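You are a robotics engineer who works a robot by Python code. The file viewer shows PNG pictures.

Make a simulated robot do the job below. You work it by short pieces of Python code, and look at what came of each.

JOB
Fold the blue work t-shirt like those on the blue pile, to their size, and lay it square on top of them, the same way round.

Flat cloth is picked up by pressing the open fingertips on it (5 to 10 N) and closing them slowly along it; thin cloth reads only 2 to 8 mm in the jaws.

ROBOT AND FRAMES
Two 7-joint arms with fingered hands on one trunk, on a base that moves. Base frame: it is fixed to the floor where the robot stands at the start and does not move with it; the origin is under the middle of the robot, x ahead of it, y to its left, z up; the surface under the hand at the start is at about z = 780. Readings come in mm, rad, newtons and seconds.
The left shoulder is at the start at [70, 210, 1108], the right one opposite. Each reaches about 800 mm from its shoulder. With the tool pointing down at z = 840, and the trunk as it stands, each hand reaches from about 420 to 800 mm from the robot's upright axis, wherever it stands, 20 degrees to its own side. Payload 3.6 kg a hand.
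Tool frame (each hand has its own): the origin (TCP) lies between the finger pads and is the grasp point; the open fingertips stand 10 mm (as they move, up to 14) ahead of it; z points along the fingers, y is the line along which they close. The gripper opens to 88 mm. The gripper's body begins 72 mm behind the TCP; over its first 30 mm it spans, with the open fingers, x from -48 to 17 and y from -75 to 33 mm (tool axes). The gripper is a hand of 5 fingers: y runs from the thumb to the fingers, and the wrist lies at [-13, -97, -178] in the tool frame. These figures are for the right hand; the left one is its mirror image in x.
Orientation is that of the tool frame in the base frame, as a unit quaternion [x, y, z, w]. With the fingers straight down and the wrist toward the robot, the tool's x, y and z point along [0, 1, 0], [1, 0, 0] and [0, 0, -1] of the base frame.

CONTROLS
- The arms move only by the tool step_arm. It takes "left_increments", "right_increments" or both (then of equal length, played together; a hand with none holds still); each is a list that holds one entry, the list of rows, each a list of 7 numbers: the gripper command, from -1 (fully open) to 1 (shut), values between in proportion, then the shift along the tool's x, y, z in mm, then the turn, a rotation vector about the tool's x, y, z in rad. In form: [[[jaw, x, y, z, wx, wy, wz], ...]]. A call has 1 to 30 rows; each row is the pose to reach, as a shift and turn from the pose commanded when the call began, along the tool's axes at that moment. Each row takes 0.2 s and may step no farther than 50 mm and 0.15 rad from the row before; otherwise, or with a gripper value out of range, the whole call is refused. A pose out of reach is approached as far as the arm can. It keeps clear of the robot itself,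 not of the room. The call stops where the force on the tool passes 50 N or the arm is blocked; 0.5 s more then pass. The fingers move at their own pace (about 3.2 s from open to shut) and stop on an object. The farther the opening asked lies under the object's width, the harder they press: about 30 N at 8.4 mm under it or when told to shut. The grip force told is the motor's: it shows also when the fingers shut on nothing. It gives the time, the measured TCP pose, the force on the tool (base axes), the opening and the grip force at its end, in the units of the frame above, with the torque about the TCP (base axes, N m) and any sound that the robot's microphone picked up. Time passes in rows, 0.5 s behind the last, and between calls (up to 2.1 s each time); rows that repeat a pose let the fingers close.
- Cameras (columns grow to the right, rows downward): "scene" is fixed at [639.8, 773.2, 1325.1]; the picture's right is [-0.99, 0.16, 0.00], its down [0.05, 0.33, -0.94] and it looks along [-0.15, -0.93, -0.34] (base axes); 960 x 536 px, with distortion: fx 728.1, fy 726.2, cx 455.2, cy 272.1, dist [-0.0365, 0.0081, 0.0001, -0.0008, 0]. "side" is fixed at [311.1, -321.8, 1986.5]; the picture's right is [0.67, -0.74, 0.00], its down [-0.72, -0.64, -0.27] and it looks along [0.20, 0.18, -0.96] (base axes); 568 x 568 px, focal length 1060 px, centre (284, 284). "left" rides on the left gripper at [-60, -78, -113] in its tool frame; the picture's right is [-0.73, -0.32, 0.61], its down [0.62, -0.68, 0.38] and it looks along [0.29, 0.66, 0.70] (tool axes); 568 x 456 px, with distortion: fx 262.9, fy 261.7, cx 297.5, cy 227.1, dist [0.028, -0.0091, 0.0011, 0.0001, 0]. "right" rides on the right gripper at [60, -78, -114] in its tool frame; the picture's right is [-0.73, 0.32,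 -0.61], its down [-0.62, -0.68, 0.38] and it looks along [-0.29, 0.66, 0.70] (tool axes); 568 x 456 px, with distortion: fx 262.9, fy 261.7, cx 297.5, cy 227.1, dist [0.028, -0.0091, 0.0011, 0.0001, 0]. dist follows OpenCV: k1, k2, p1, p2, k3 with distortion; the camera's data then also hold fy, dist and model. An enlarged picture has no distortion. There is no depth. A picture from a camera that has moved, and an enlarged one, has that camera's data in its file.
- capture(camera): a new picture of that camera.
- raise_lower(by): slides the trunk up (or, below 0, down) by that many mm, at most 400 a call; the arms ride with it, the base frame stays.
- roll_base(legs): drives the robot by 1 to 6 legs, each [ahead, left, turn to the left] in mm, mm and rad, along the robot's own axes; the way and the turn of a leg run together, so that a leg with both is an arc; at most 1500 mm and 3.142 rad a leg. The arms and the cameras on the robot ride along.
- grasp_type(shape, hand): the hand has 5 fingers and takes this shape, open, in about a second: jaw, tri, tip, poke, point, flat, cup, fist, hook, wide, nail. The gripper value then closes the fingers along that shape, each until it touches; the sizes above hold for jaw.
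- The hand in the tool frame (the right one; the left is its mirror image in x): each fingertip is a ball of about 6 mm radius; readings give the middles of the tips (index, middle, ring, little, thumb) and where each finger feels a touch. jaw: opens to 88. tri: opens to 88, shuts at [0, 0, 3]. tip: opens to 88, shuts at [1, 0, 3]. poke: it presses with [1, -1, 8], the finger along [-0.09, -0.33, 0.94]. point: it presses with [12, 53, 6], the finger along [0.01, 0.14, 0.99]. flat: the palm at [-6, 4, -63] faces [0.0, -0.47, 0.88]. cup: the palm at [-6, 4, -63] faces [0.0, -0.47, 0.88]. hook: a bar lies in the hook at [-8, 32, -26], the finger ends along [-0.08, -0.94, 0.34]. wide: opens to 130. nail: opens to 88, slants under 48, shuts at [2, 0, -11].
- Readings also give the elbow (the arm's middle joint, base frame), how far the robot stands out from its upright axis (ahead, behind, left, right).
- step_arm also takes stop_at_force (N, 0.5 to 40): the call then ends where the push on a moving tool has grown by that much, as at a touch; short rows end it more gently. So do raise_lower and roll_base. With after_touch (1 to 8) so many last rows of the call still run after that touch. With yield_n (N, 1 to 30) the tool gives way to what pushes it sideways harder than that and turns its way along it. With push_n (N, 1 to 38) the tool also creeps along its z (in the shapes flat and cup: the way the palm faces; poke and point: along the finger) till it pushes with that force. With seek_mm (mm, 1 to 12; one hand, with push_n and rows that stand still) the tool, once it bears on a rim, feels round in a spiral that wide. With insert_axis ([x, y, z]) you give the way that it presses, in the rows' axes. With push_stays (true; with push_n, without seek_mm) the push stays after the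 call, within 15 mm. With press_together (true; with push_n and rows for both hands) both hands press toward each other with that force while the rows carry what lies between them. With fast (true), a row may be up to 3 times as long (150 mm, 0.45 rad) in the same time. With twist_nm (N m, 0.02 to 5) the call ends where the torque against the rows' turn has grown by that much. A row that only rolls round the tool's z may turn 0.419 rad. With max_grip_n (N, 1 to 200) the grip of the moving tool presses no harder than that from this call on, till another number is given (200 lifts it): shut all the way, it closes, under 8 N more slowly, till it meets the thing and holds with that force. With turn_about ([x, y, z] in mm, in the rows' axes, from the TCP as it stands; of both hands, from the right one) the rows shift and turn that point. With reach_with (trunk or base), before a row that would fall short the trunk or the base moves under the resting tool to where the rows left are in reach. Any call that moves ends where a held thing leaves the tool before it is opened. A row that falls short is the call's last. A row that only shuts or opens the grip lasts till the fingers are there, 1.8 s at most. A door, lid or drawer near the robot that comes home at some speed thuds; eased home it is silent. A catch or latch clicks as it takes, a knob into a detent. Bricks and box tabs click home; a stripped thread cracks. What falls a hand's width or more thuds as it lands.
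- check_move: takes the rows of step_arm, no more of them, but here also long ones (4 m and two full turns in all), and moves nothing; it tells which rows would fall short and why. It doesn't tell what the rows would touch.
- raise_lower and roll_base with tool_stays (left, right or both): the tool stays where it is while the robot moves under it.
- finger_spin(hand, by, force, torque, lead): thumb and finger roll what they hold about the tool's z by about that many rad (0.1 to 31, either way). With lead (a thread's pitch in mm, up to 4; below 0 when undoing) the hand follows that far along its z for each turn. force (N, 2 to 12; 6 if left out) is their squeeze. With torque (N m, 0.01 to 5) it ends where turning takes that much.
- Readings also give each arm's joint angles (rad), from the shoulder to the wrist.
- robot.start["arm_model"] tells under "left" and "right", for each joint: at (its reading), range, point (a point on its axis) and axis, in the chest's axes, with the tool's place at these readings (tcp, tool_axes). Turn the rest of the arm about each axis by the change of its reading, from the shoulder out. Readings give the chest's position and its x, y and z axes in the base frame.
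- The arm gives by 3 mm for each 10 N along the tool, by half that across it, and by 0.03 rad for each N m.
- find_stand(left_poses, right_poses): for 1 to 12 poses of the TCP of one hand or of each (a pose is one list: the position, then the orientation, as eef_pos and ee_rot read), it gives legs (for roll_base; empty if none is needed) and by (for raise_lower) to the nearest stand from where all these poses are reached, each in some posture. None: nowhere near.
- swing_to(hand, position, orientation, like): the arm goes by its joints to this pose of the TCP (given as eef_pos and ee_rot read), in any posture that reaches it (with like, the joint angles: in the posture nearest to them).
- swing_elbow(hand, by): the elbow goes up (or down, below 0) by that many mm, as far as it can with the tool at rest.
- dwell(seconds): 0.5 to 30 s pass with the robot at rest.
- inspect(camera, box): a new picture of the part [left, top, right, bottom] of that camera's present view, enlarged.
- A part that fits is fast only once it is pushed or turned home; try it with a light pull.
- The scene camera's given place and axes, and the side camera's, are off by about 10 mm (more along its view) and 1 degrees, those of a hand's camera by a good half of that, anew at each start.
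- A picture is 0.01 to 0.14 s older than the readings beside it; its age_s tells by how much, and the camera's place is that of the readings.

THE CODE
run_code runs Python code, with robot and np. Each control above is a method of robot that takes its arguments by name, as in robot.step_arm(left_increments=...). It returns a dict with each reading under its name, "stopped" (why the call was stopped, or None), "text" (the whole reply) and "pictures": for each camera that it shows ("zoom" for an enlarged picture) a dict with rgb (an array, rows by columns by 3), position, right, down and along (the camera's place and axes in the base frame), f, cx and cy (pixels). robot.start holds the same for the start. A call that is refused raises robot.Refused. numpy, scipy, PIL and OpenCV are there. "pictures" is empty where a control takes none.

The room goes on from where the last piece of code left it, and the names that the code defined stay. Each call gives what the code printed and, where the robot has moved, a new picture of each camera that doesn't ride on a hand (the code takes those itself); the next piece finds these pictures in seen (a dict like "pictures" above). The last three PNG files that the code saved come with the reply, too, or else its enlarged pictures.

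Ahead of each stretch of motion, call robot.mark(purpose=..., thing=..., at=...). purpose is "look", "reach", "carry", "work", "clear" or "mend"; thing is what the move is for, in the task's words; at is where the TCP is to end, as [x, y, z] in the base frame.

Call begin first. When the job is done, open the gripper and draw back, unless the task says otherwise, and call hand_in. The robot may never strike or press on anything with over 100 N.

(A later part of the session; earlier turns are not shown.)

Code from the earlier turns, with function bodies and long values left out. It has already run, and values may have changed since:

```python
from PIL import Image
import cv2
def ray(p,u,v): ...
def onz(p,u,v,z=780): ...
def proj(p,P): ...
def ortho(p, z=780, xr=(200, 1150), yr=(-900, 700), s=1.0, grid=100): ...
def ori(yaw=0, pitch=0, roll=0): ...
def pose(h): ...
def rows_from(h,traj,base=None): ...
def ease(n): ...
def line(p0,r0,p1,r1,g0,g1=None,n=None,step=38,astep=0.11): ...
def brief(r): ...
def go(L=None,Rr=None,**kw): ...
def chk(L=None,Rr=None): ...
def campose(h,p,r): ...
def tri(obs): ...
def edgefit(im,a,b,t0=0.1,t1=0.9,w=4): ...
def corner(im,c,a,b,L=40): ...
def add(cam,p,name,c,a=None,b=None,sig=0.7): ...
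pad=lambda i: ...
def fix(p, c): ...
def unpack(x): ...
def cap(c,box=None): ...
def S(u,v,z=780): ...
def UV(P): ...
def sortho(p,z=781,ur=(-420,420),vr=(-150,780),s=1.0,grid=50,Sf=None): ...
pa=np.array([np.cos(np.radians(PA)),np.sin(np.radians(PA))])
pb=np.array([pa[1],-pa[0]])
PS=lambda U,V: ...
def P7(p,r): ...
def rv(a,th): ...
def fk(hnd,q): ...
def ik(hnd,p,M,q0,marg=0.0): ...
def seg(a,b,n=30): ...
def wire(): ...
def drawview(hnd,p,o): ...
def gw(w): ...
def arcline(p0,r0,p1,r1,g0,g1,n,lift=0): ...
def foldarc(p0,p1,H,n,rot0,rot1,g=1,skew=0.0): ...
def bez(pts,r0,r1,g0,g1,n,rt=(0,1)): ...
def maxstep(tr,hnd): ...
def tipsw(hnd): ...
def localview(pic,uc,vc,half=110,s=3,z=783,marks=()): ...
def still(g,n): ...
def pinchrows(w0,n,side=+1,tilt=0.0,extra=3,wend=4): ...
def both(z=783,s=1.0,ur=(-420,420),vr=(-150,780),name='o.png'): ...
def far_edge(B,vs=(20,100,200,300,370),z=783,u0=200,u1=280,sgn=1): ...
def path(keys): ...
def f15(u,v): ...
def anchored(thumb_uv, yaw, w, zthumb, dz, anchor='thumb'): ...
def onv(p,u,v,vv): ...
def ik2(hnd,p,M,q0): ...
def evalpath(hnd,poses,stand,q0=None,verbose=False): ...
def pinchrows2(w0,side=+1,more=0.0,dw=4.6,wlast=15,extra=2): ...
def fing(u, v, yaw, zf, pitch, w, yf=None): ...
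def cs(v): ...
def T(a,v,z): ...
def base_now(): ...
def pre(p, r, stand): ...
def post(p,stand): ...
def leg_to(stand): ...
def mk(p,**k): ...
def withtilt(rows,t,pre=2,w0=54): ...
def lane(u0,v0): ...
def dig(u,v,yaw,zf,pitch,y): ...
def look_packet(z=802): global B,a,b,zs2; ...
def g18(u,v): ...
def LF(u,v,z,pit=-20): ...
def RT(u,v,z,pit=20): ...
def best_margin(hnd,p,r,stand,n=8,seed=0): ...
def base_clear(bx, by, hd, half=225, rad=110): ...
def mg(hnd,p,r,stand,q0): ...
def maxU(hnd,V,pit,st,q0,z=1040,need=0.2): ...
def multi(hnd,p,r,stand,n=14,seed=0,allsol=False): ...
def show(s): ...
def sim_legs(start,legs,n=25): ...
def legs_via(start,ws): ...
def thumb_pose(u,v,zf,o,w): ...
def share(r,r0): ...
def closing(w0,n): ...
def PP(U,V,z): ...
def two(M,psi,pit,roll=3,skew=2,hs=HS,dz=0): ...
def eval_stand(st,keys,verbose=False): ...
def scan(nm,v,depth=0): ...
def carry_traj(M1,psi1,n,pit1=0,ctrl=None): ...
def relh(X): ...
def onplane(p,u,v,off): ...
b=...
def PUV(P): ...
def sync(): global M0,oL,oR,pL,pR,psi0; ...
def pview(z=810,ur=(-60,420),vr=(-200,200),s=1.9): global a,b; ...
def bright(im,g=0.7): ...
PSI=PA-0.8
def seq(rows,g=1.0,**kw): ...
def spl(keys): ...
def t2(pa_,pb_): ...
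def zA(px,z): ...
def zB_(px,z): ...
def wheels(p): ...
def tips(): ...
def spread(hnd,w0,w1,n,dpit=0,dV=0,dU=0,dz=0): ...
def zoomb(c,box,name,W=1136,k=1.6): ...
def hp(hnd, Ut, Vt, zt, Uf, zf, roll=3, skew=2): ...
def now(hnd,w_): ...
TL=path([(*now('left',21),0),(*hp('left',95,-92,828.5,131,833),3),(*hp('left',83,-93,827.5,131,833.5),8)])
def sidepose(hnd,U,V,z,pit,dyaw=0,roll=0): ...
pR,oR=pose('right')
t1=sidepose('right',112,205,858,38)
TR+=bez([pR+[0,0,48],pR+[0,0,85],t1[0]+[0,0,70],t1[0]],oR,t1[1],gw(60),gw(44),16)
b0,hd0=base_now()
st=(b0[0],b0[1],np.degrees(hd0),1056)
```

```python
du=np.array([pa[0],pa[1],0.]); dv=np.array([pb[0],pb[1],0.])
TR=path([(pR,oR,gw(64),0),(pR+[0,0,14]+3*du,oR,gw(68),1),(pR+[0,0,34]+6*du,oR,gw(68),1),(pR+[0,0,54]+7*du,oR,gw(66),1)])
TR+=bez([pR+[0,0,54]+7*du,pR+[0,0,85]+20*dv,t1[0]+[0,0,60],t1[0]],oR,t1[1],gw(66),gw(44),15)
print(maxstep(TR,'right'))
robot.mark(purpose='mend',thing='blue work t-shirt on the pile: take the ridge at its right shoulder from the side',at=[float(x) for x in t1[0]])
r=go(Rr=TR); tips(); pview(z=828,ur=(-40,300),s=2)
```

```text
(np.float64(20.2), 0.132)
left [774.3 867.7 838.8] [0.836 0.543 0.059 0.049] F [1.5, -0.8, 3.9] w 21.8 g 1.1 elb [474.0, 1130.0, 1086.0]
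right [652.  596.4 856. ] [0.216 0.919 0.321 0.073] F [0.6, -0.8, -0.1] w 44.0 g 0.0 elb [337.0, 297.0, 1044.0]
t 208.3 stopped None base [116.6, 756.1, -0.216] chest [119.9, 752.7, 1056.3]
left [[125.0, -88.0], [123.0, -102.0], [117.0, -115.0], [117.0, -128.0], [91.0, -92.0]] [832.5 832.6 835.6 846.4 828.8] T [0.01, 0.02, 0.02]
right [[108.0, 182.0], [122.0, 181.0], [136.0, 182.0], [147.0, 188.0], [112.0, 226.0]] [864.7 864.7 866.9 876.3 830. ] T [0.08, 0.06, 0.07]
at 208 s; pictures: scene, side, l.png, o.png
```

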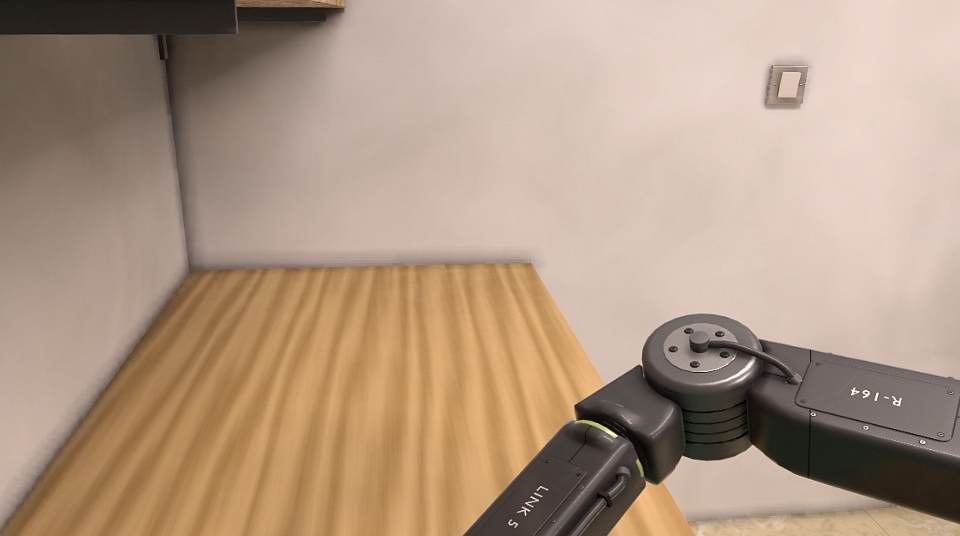

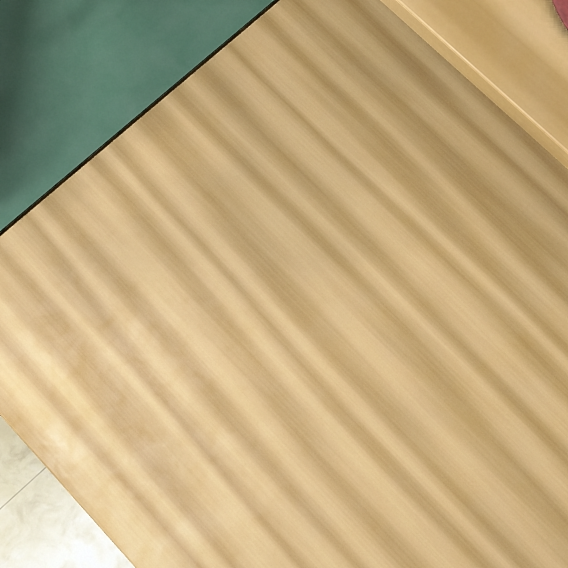

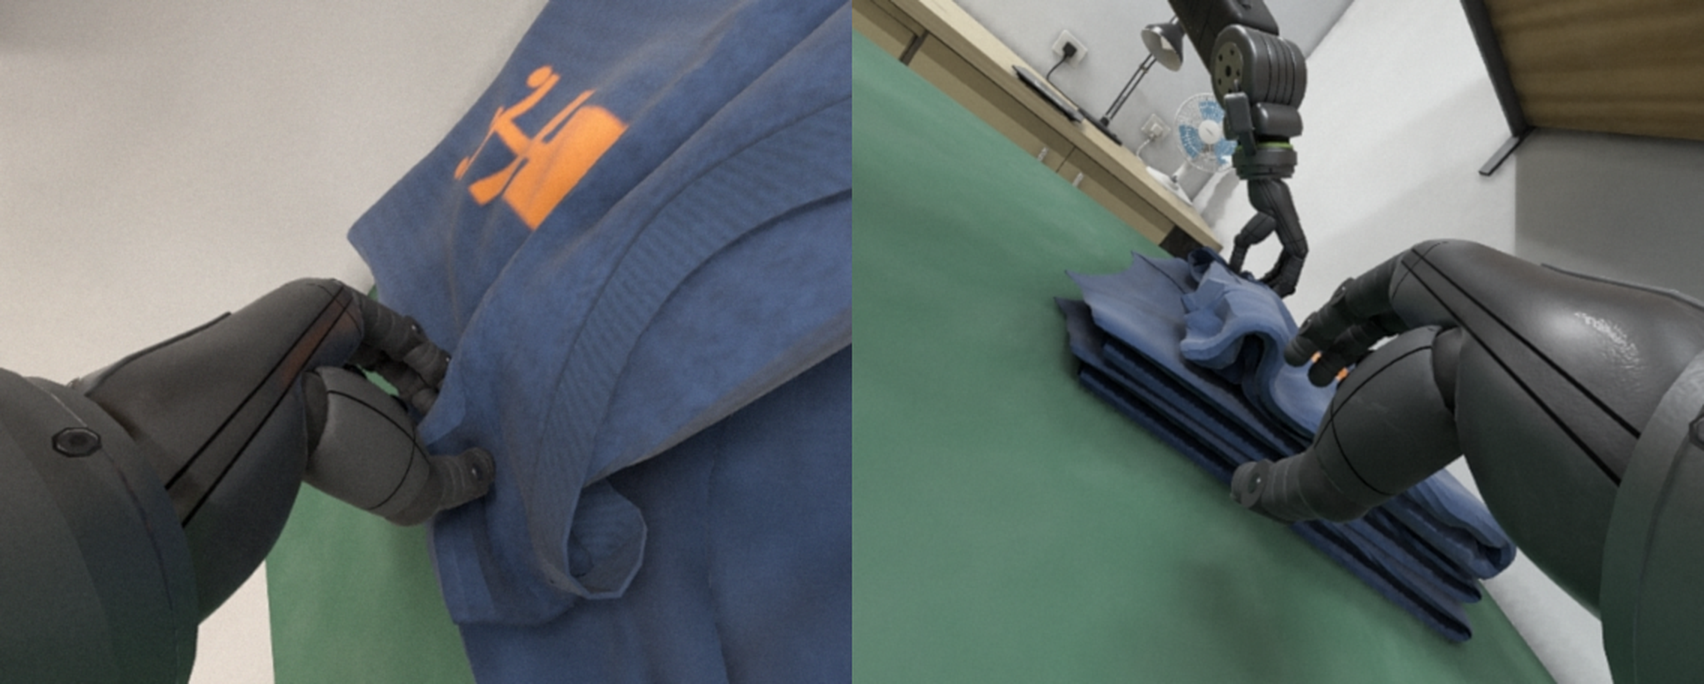

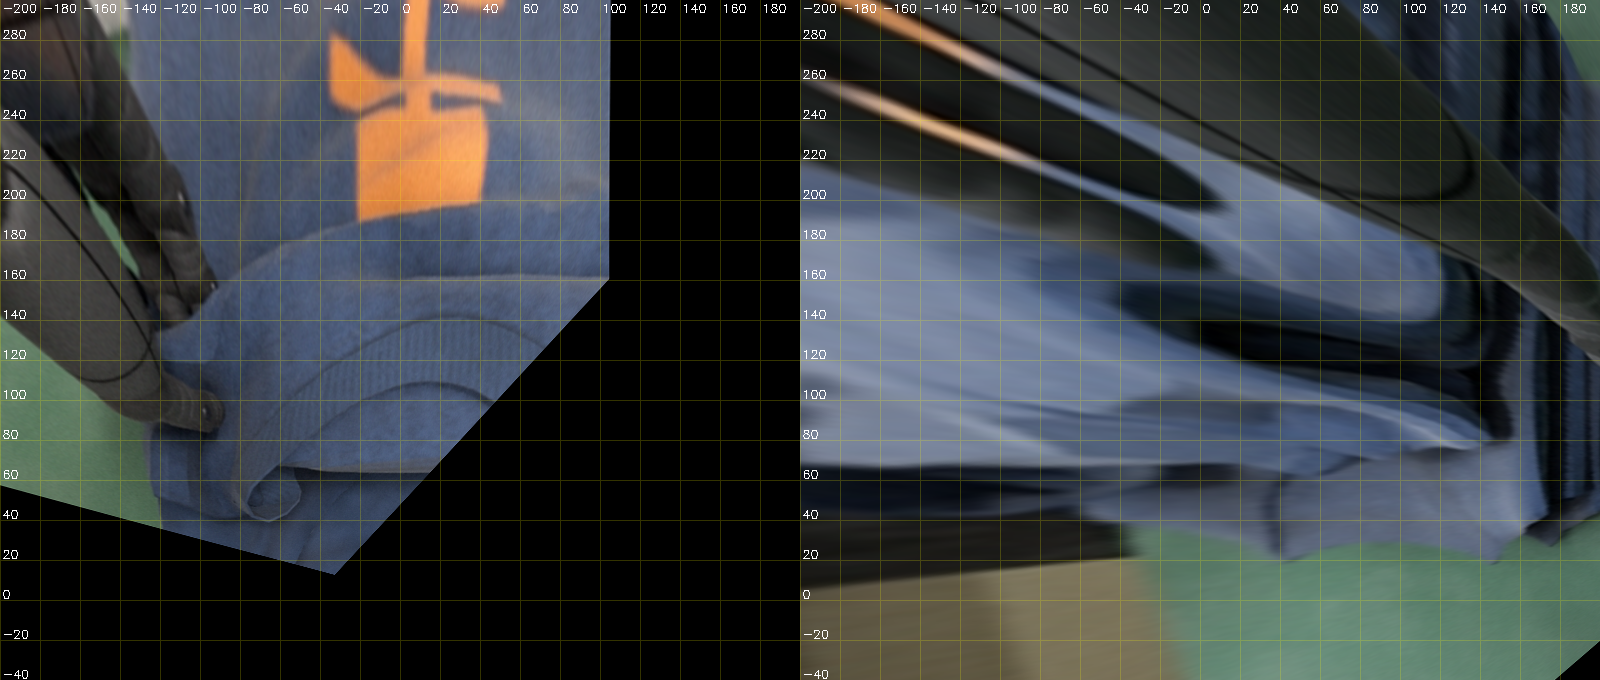

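```python
def sideview(p,V,ur=(-20,200),zr=(775,900),s=5,k=1.8,grid=10,flip=False):
    us=np.arange(ur[0],ur[1],1/s); zs=np.arange(zr[1],zr[0],-1/s); U,Z=np.meshgrid(us,zs); X,Y=PS(U,V+0*U)
    uv=proj(p,np.stack([X.ravel(),Y.ravel(),Z.ravel()],1)).astype(np.float32)
    im=cv2.remap(p['rgb'],uv[:,0].reshape(U.shape),uv[:,1].reshape(U.shape),cv2.INTER_CUBIC)
    im=np.ascontiguousarray((255*np.clip(im/255*k,0,1)**0.7).astype(np.uint8)); ov=im.copy()
    for x in range(int(np.ceil(ur[0]/grid)*grid),ur[1],grid):
        c=int((x-ur[0])*s); cv2.line(ov,(c,0),(c,im.shape[0]),(255,255,0),1)
        if x%(2*grid)==0:
            for q in (im,ov): cv2.putText(q,str(x),(c+2,12),0,0.45,(255,255,255),1)
    for z in range(int(np.ceil(zr[0]/grid)*grid),zr[1],grid):
        r_=int((zr[1]-z)*s); cv2.line(ov,(0,r_),(im.shape[1],r_),(255,255,0),1)
        for q in (im,ov): cv2.putText(q,str(z),(2,r_-2),0,0.45,(255,255,255),1)
    return cv2.addWeighted(im,0.82,ov,0.18,0)
zr=zoomb('right',[190,150,350,300],'r.png',k=1.9)
z2=cap('right',[120,150,350,330])
Image.fromarray(np.vstack([sideview(z2,140,s=6),])).save('o.png')
z3=cap('right',[280,290,470,450]); Image.fromarray(sideview(z3,148,ur=(180,400),s=5)).save('z.png')
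print(PUV(b['position']),b['position'][2])
```

```text
[ 58.31914297 330.09003419] 897.0816801718715
at 208 s; pictures: r.png, o.png, z.png
```

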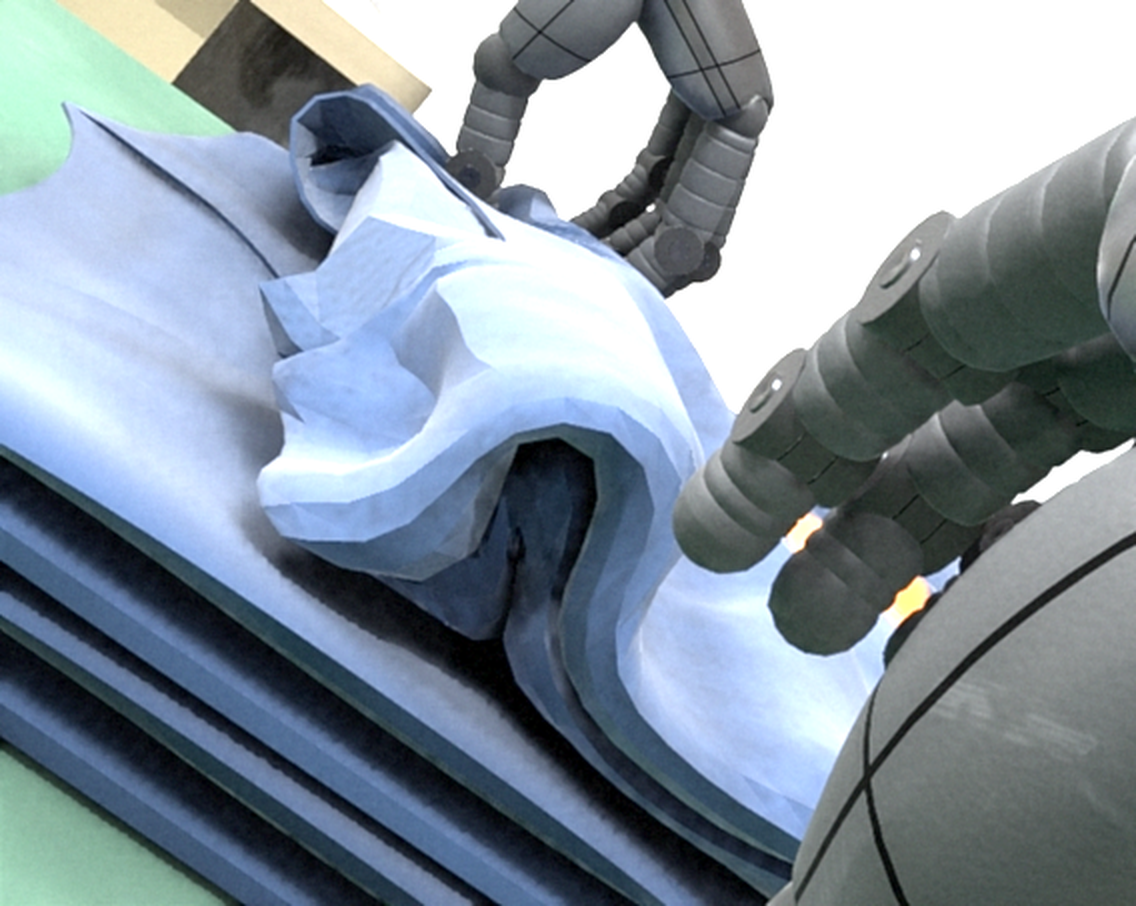

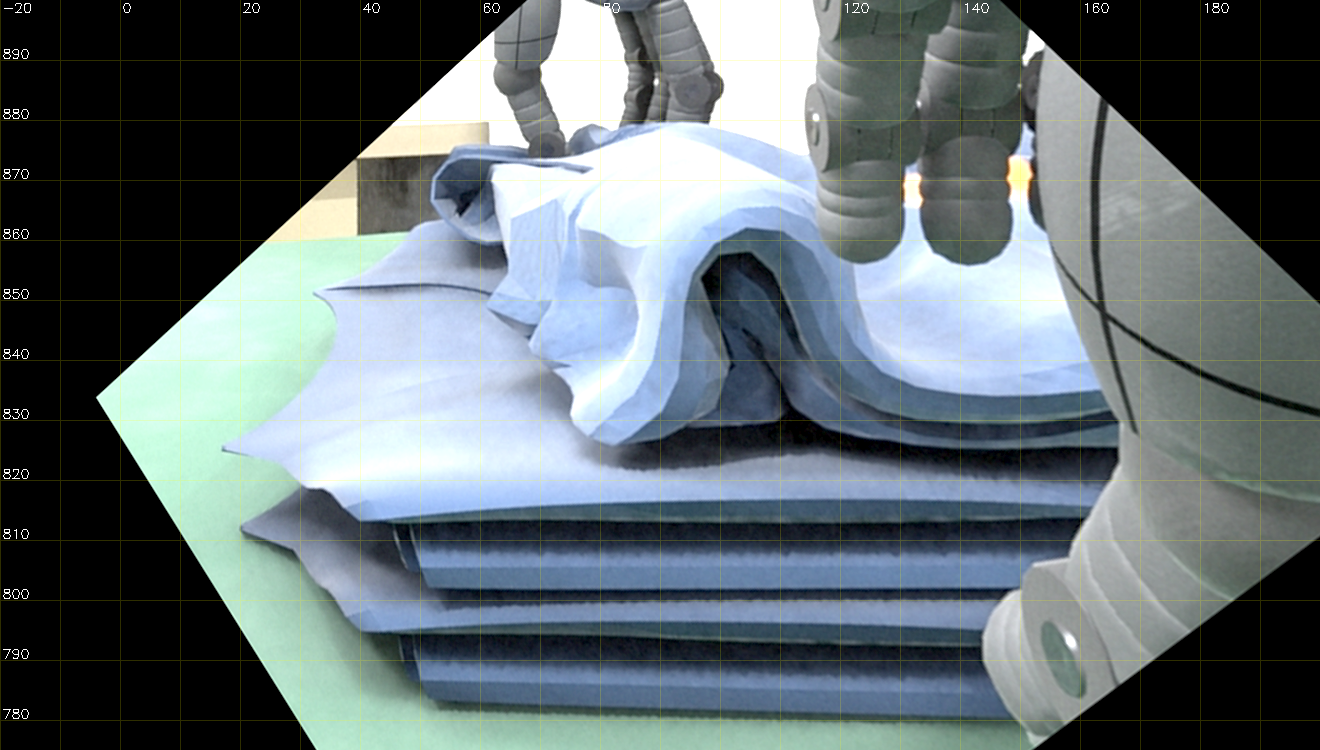

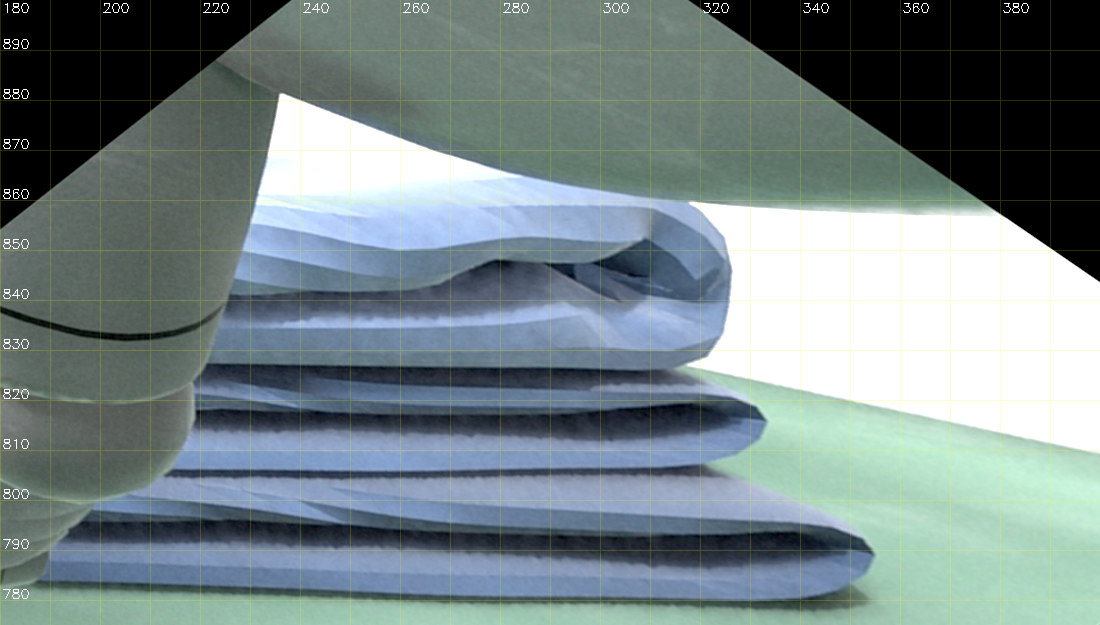

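```python
def onV(p,u,v,V):
    rr=ray(p,u,v); o=np.array(p['position'],float); t=(V-PUV(o)[1])/(rr@dv); X=o+t*rr; return np.r_[PUV(X),X[2]].round(1)
k=zr['rgb'].shape[1]/1136
for nm,px,V in [('L thumb DIP',(470,175),-86),('L thumb PIP',(497,62),-88),('L index DIP',(612,212),-84),('L index PIP',(680,255),-82),('L index MCP',(748,120),-84)]:
    print(nm,onV(zr,px[0]*k,px[1]*k,V))
print('L tips',[np.r_[PUV(t),t[2]].round(1) for t in tipsw('left')[[0,4]]])
for nm,px in [('notch',(503,638)),('crease top',(515,545)),('arch in top',(550,440)),('top foot tip',(262,495)),('top foot low',(425,578)),('hem foot',(390,582)),('hem in leg',(545,710)),('pile sh',(0,450))]:
    print(nm,[onV(zr,px[0]*k,px[1]*k,V).tolist() for V in (125,133,141)])
zt=zoomb('right',[230,270,370,380],'z.png',k=1.9)
```

```text
L thumb DIP [ 86.1 -86.  849.1]
L thumb PIP [ 73.  -88.  875.1]
L index DIP [119.4 -84.  866.3]
L index PIP [139.9 -82.  869.9]
L index MCP [129.9 -84.  907.6]
L tips [array([124.8, -87.8, 838.5]), array([ 91.2, -91.8, 834.8])]
notch [[116.5, 125.0, 827.4], [114.2, 133.0, 830.1], [111.9, 141.0, 832.8]]
crease top [[108.8, 125.0, 839.0], [106.8, 133.0, 841.2], [104.9, 141.0, 843.5]]
arch in top [[102.6, 125.0, 853.4], [100.9, 133.0, 855.1], [99.1, 141.0, 856.8]]
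top foot tip [[78.8, 125.0, 823.0], [78.0, 133.0, 825.9], [77.2, 141.0, 828.8]]
top foot low [[102.6, 125.0, 827.5], [100.8, 133.0, 830.2], [99.1, 141.0, 832.9]]
hem foot [[99.3, 125.0, 824.0], [97.7, 133.0, 826.9], [96.1, 141.0, 829.7]]
hem in leg [[128.2, 125.0, 822.7], [125.5, 133.0, 825.6], [122.8, 141.0, 828.5]]
pile sh [[50.1, 125.0, 806.8], [50.4, 133.0, 810.3], [50.8, 141.0, 813.8]]
at 208 s; pictures: z.png
```

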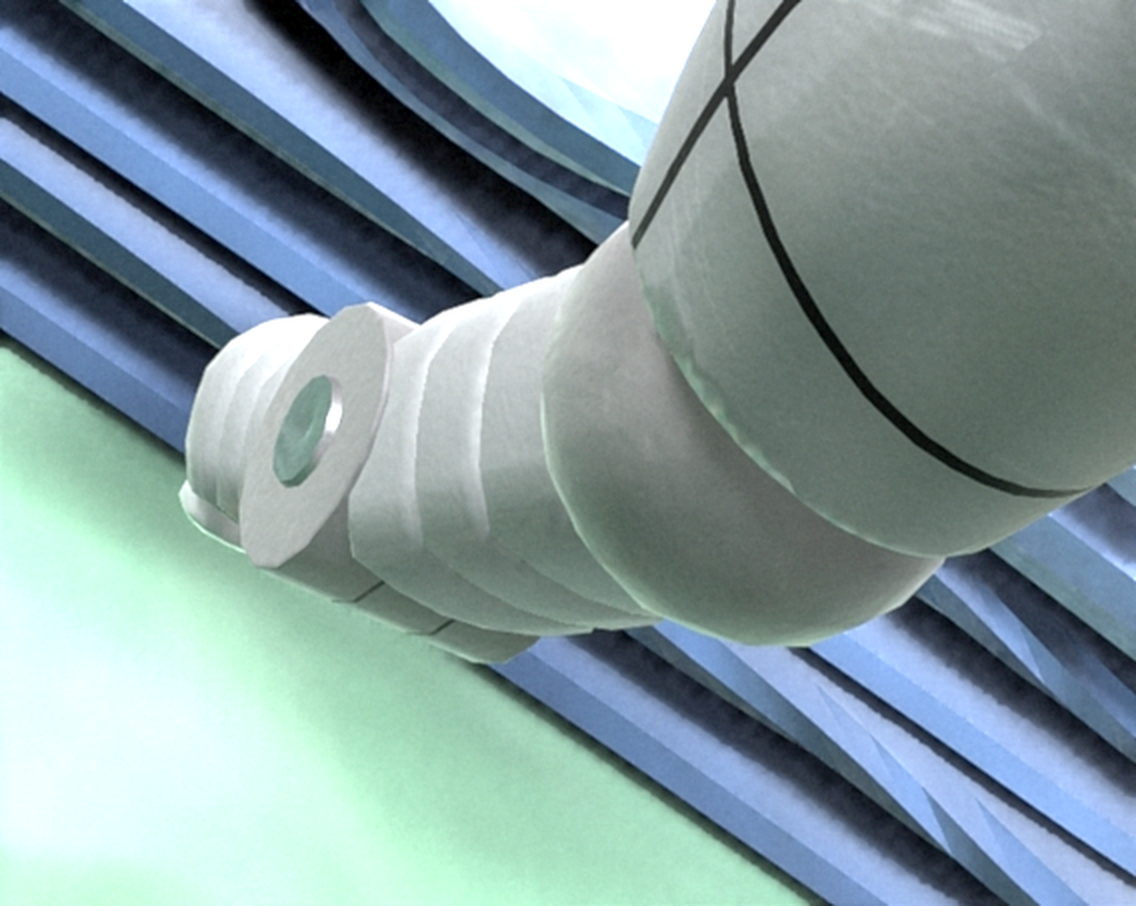

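```python
def thumbat(hnd,U,V,z,pit,w_,dyaw=0,roll=0):
    o=ori(PSI+(90 if hnd=='right' else -90)+dyaw,pit,roll); return PP(U,V,z)-o.apply([0,-(6+w_/2),2.5]),o,gw(w_)
zr1=zr
TR=line(*pose('right'),*thumbat('right',114,168,829,58,56)[:2],gw(52),gw(56),n=5)
c=chk(Rr=TR+[thumbat('right',113,140,827,58,56),thumbat('right',113,110,827,58,56),thumbat('right',70,110,840,58,56)])
if 'every row' in c['text']:
    r=go(Rr=TR); tips(); pview(z=828,ur=(-40,300),s=2)
    zr=zoomb('right',[150,210,370,390],'r.png',k=1.9); Image.fromarray(sideview(zr,133,s=6)).save('o.png'); print(PUV(zr['position']),zr['position'][2])
```

```text
every row is in reach
right fingertips at the last pose, as now bent (base frame): [[664.0, 733.0, 892.0], [676.0, 727.0, 892.0], [688.0, 720.0, 894.0], [695.0, 707.0, 900.0], [655.0, 703.0, 844.0]]
left [774.2 867.7 838.8] [0.836 0.543 0.059 0.049] F [1.3, -0.6, 3.7] w 21.8 g 0.7 elb [474.0, 1130.0, 1086.0]
right [675.6 643.5 858.9] [0.196 0.854 0.47  0.106] F [-0.2, -1.1, -0.1] w 56.1 g 0.1 elb [349.0, 327.0, 963.0]
t 209.8 stopped None base [116.6, 756.1, -0.216] chest [119.9, 752.8, 1056.3]
left [[125.0, -88.0], [123.0, -102.0], [117.0, -115.0], [117.0, -128.0], [91.0, -92.0]] [832.5 832.6 835.6 846.4 828.8] T [-0.03, -0.02, 0.01]
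right [[109.0, 132.0], [123.0, 131.0], [137.0, 134.0], [151.0, 143.0], [114.0, 168.0]] [879.4 880.3 880.8 887.  822.7] T [0.05, 0.03, 0.0]
[ 60.49780373 284.56054821] 855.9609401840295
at 210 s; pictures: scene, side, l.png, r.png, o.png
```

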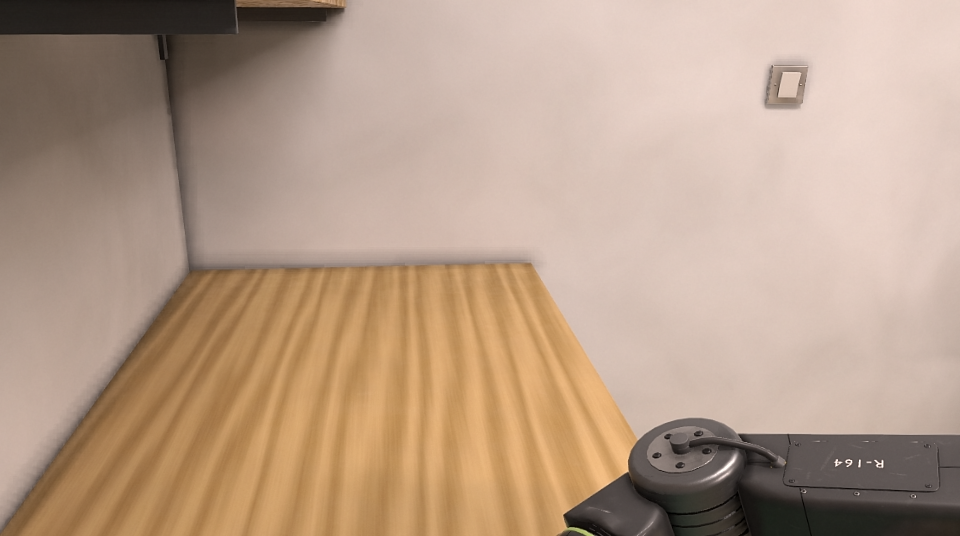

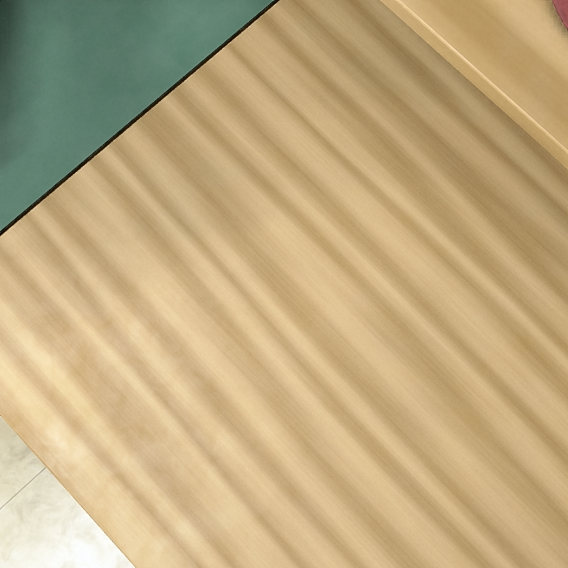

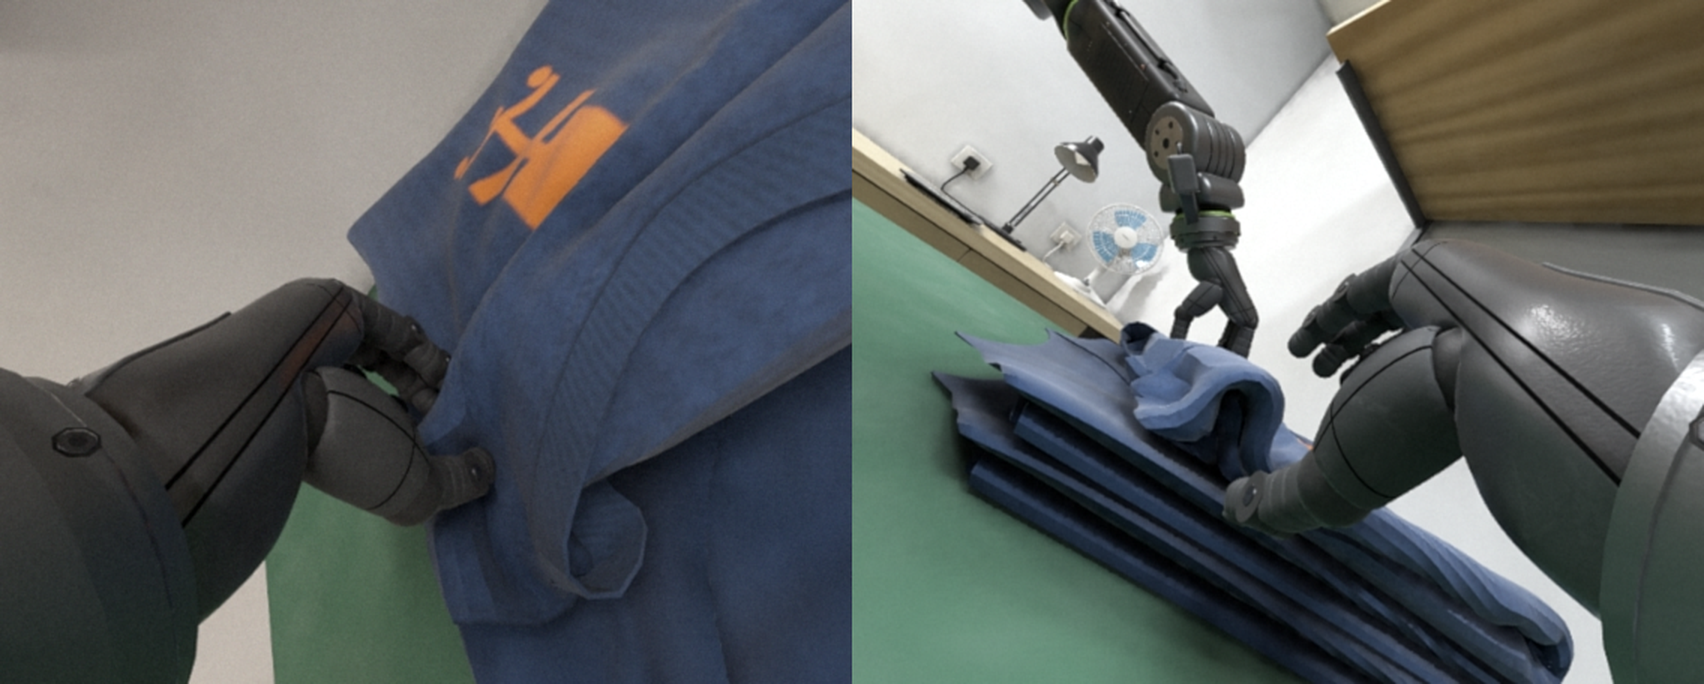

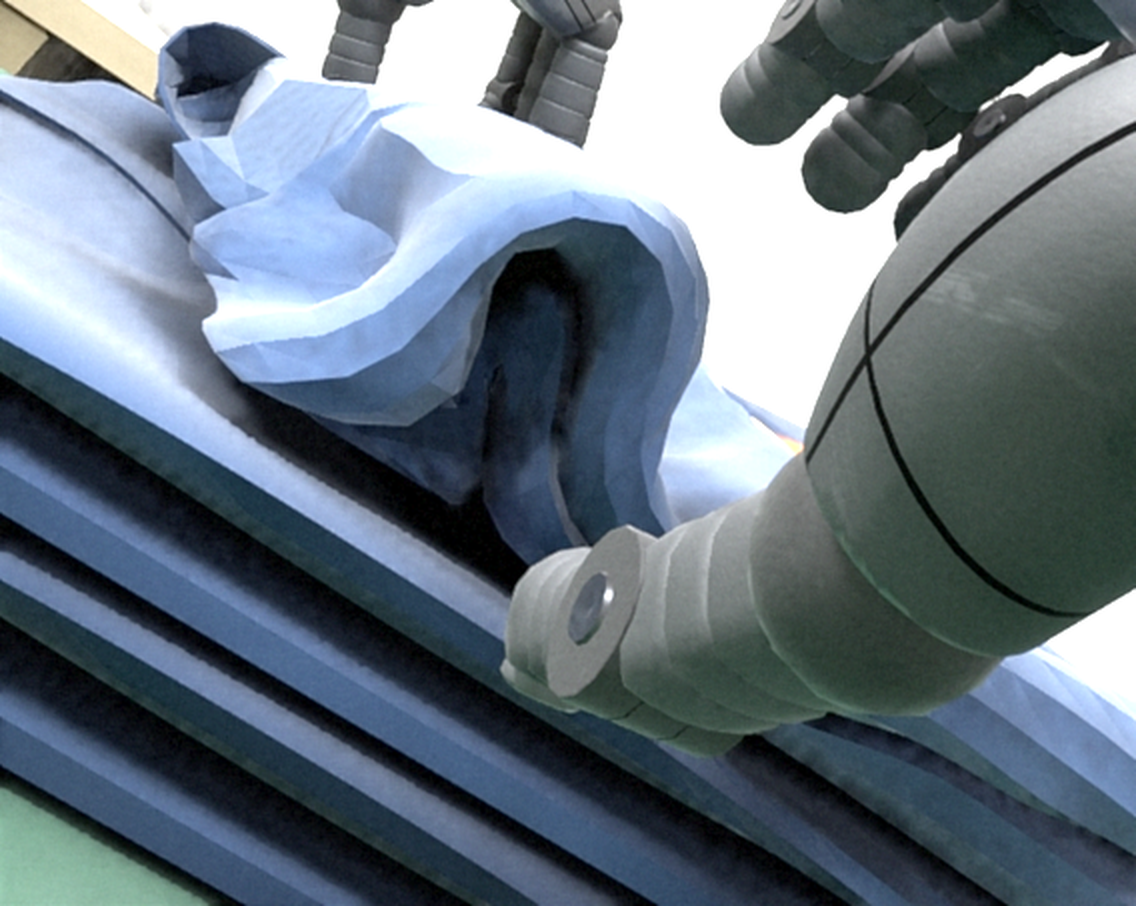

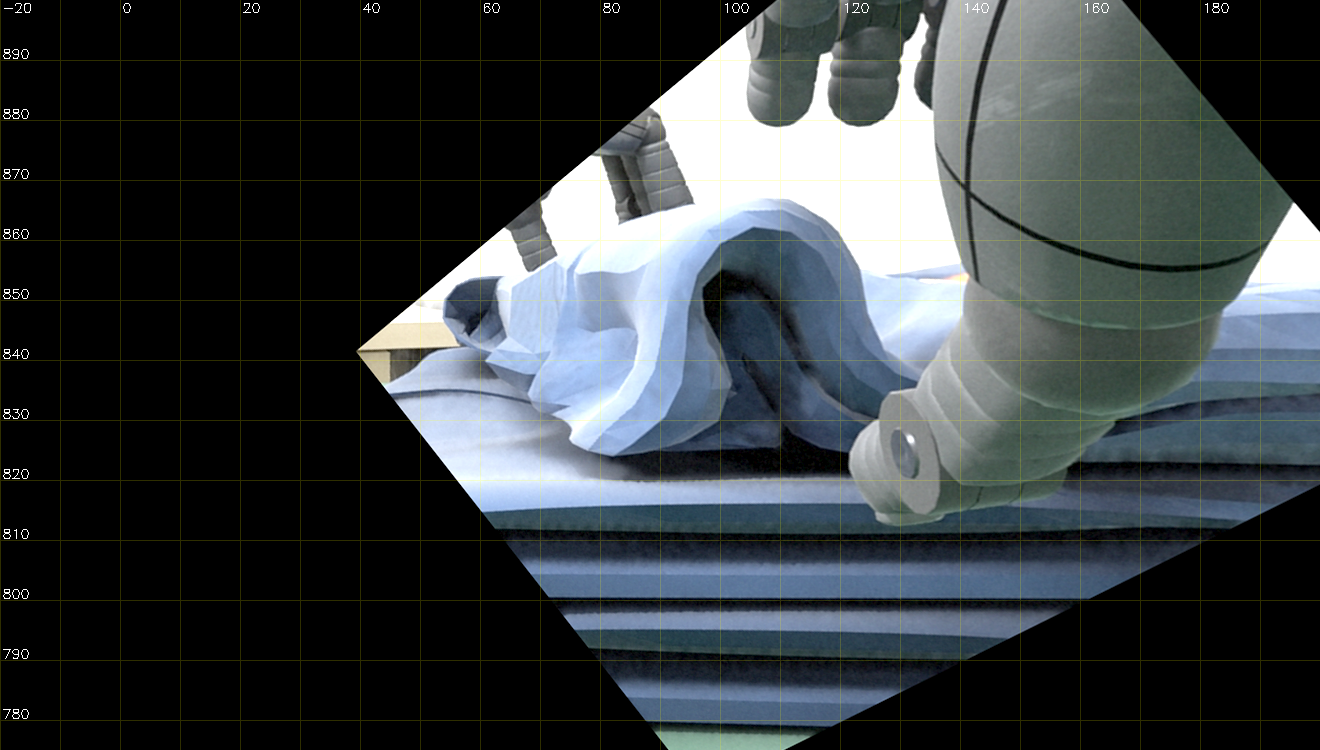

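```python
k=zr['rgb'].shape[1]/1136
for nm,p1,p2 in [('hem foot corner',(490,640),(458,503)),('crease top',(517,545),(494,372)),('arch in top',(555,425),(573,220)),('top foot low',(425,578),(405,425)),('top corner',(258,482),(203,322)),('top shoulder bump',(275,368),(192,240)),('R neck tip',(261,285),(174,143)),('L loop',(305,95),(190,25))]:
    X,e=tri([(zr1,p1[0]*k,p1[1]*k),(zr,p2[0]*k,p2[1]*k)]); print(nm,np.r_[PUV(X),X[2]].round(1),e)
t=tipsw('right')[4]; print(proj(zr,t)/k)
```

```text
hem foot corner [118.7 109.1 820.9] [array([-1.7, -2.9]), array([2.1, 3.2])]
crease top [108.6 121.2 838.5] [array([-2.9, -3.9]), array([3.5, 4.2])]
arch in top [ 98.1 141.6 858.8] [array([-0.4, -0.5]), array([0.4, 0.5])]
top foot low [101.3 128.1 828.7] [array([-1.4, -1.9]), array([1.7, 2.1])]
top corner [ 75.9 131.7 826.6] [array([-2.4, -1.9]), array([2.8, 2.1])]
top shoulder bump [ 71.6  81.8 825.3] [array([-0.3, -0.2]), array([0.3, 0.2])]
R neck tip [ 61.5  84.5 835. ] [array([-1.3, -0.8]), array([1.4, 0.9])]
L loop [ 46.5 -31.8 845. ] [array([2.7, 2.3]), array([-2.9, -2.1])]
[[560.18664815 631.1982125 ]]
at 210 s; pictures: none, as the robot has not moved
```

```python
robot.mark(purpose='mend',thing='blue work t-shirt on the pile: thumb under the pleat at its right shoulder',at=[float(x) for x in thumbat('right',115,105,827,58,56)[0]])
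TR=[thumbat('right',U,V,z,58,56) for U,V,z in [(115,156,827.5),(115.5,144,826.5),(116,132,826),(116,122,826),(116,113,826)]]
r=go(Rr=TR,stop_at_force=4); tips(); pview(z=828,ur=(-40,300),s=2)
zr=zoomb('right',[150,210,370,390],'r.png',k=1.9)
```

```text
left [774.2 867.9 838.6] [0.836 0.543 0.059 0.049] F [0.8, -0.7, 3.4] w 21.8 g 0.2 elb [474.0, 1130.0, 1086.0]
right [701.9 692.9 856.2] [0.199 0.851 0.474 0.11 ] F [-0.1, -1.8, 0.5] w 53.9 g 0.0 elb [377.0, 367.0, 952.0]
t 212.7 stopped None base [116.6, 756.1, -0.216] chest [119.9, 753.0, 1056.3]
left [[123.0, -88.0], [123.0, -102.0], [117.0, -116.0], [117.0, -128.0], [90.0, -92.0]] [831.6 832.4 835.4 846.2 827.8] T [-0.01, -0.01, 0.02]
right [[112.0, 76.0], [126.0, 76.0], [140.0, 78.0], [153.0, 88.0], [115.0, 113.0]] [876.9 877.8 878.3 884.5 819.6] T [0.06, 0.03, 0.06]
at 213 s; pictures: scene, side, l.png, o.png, r.png
```

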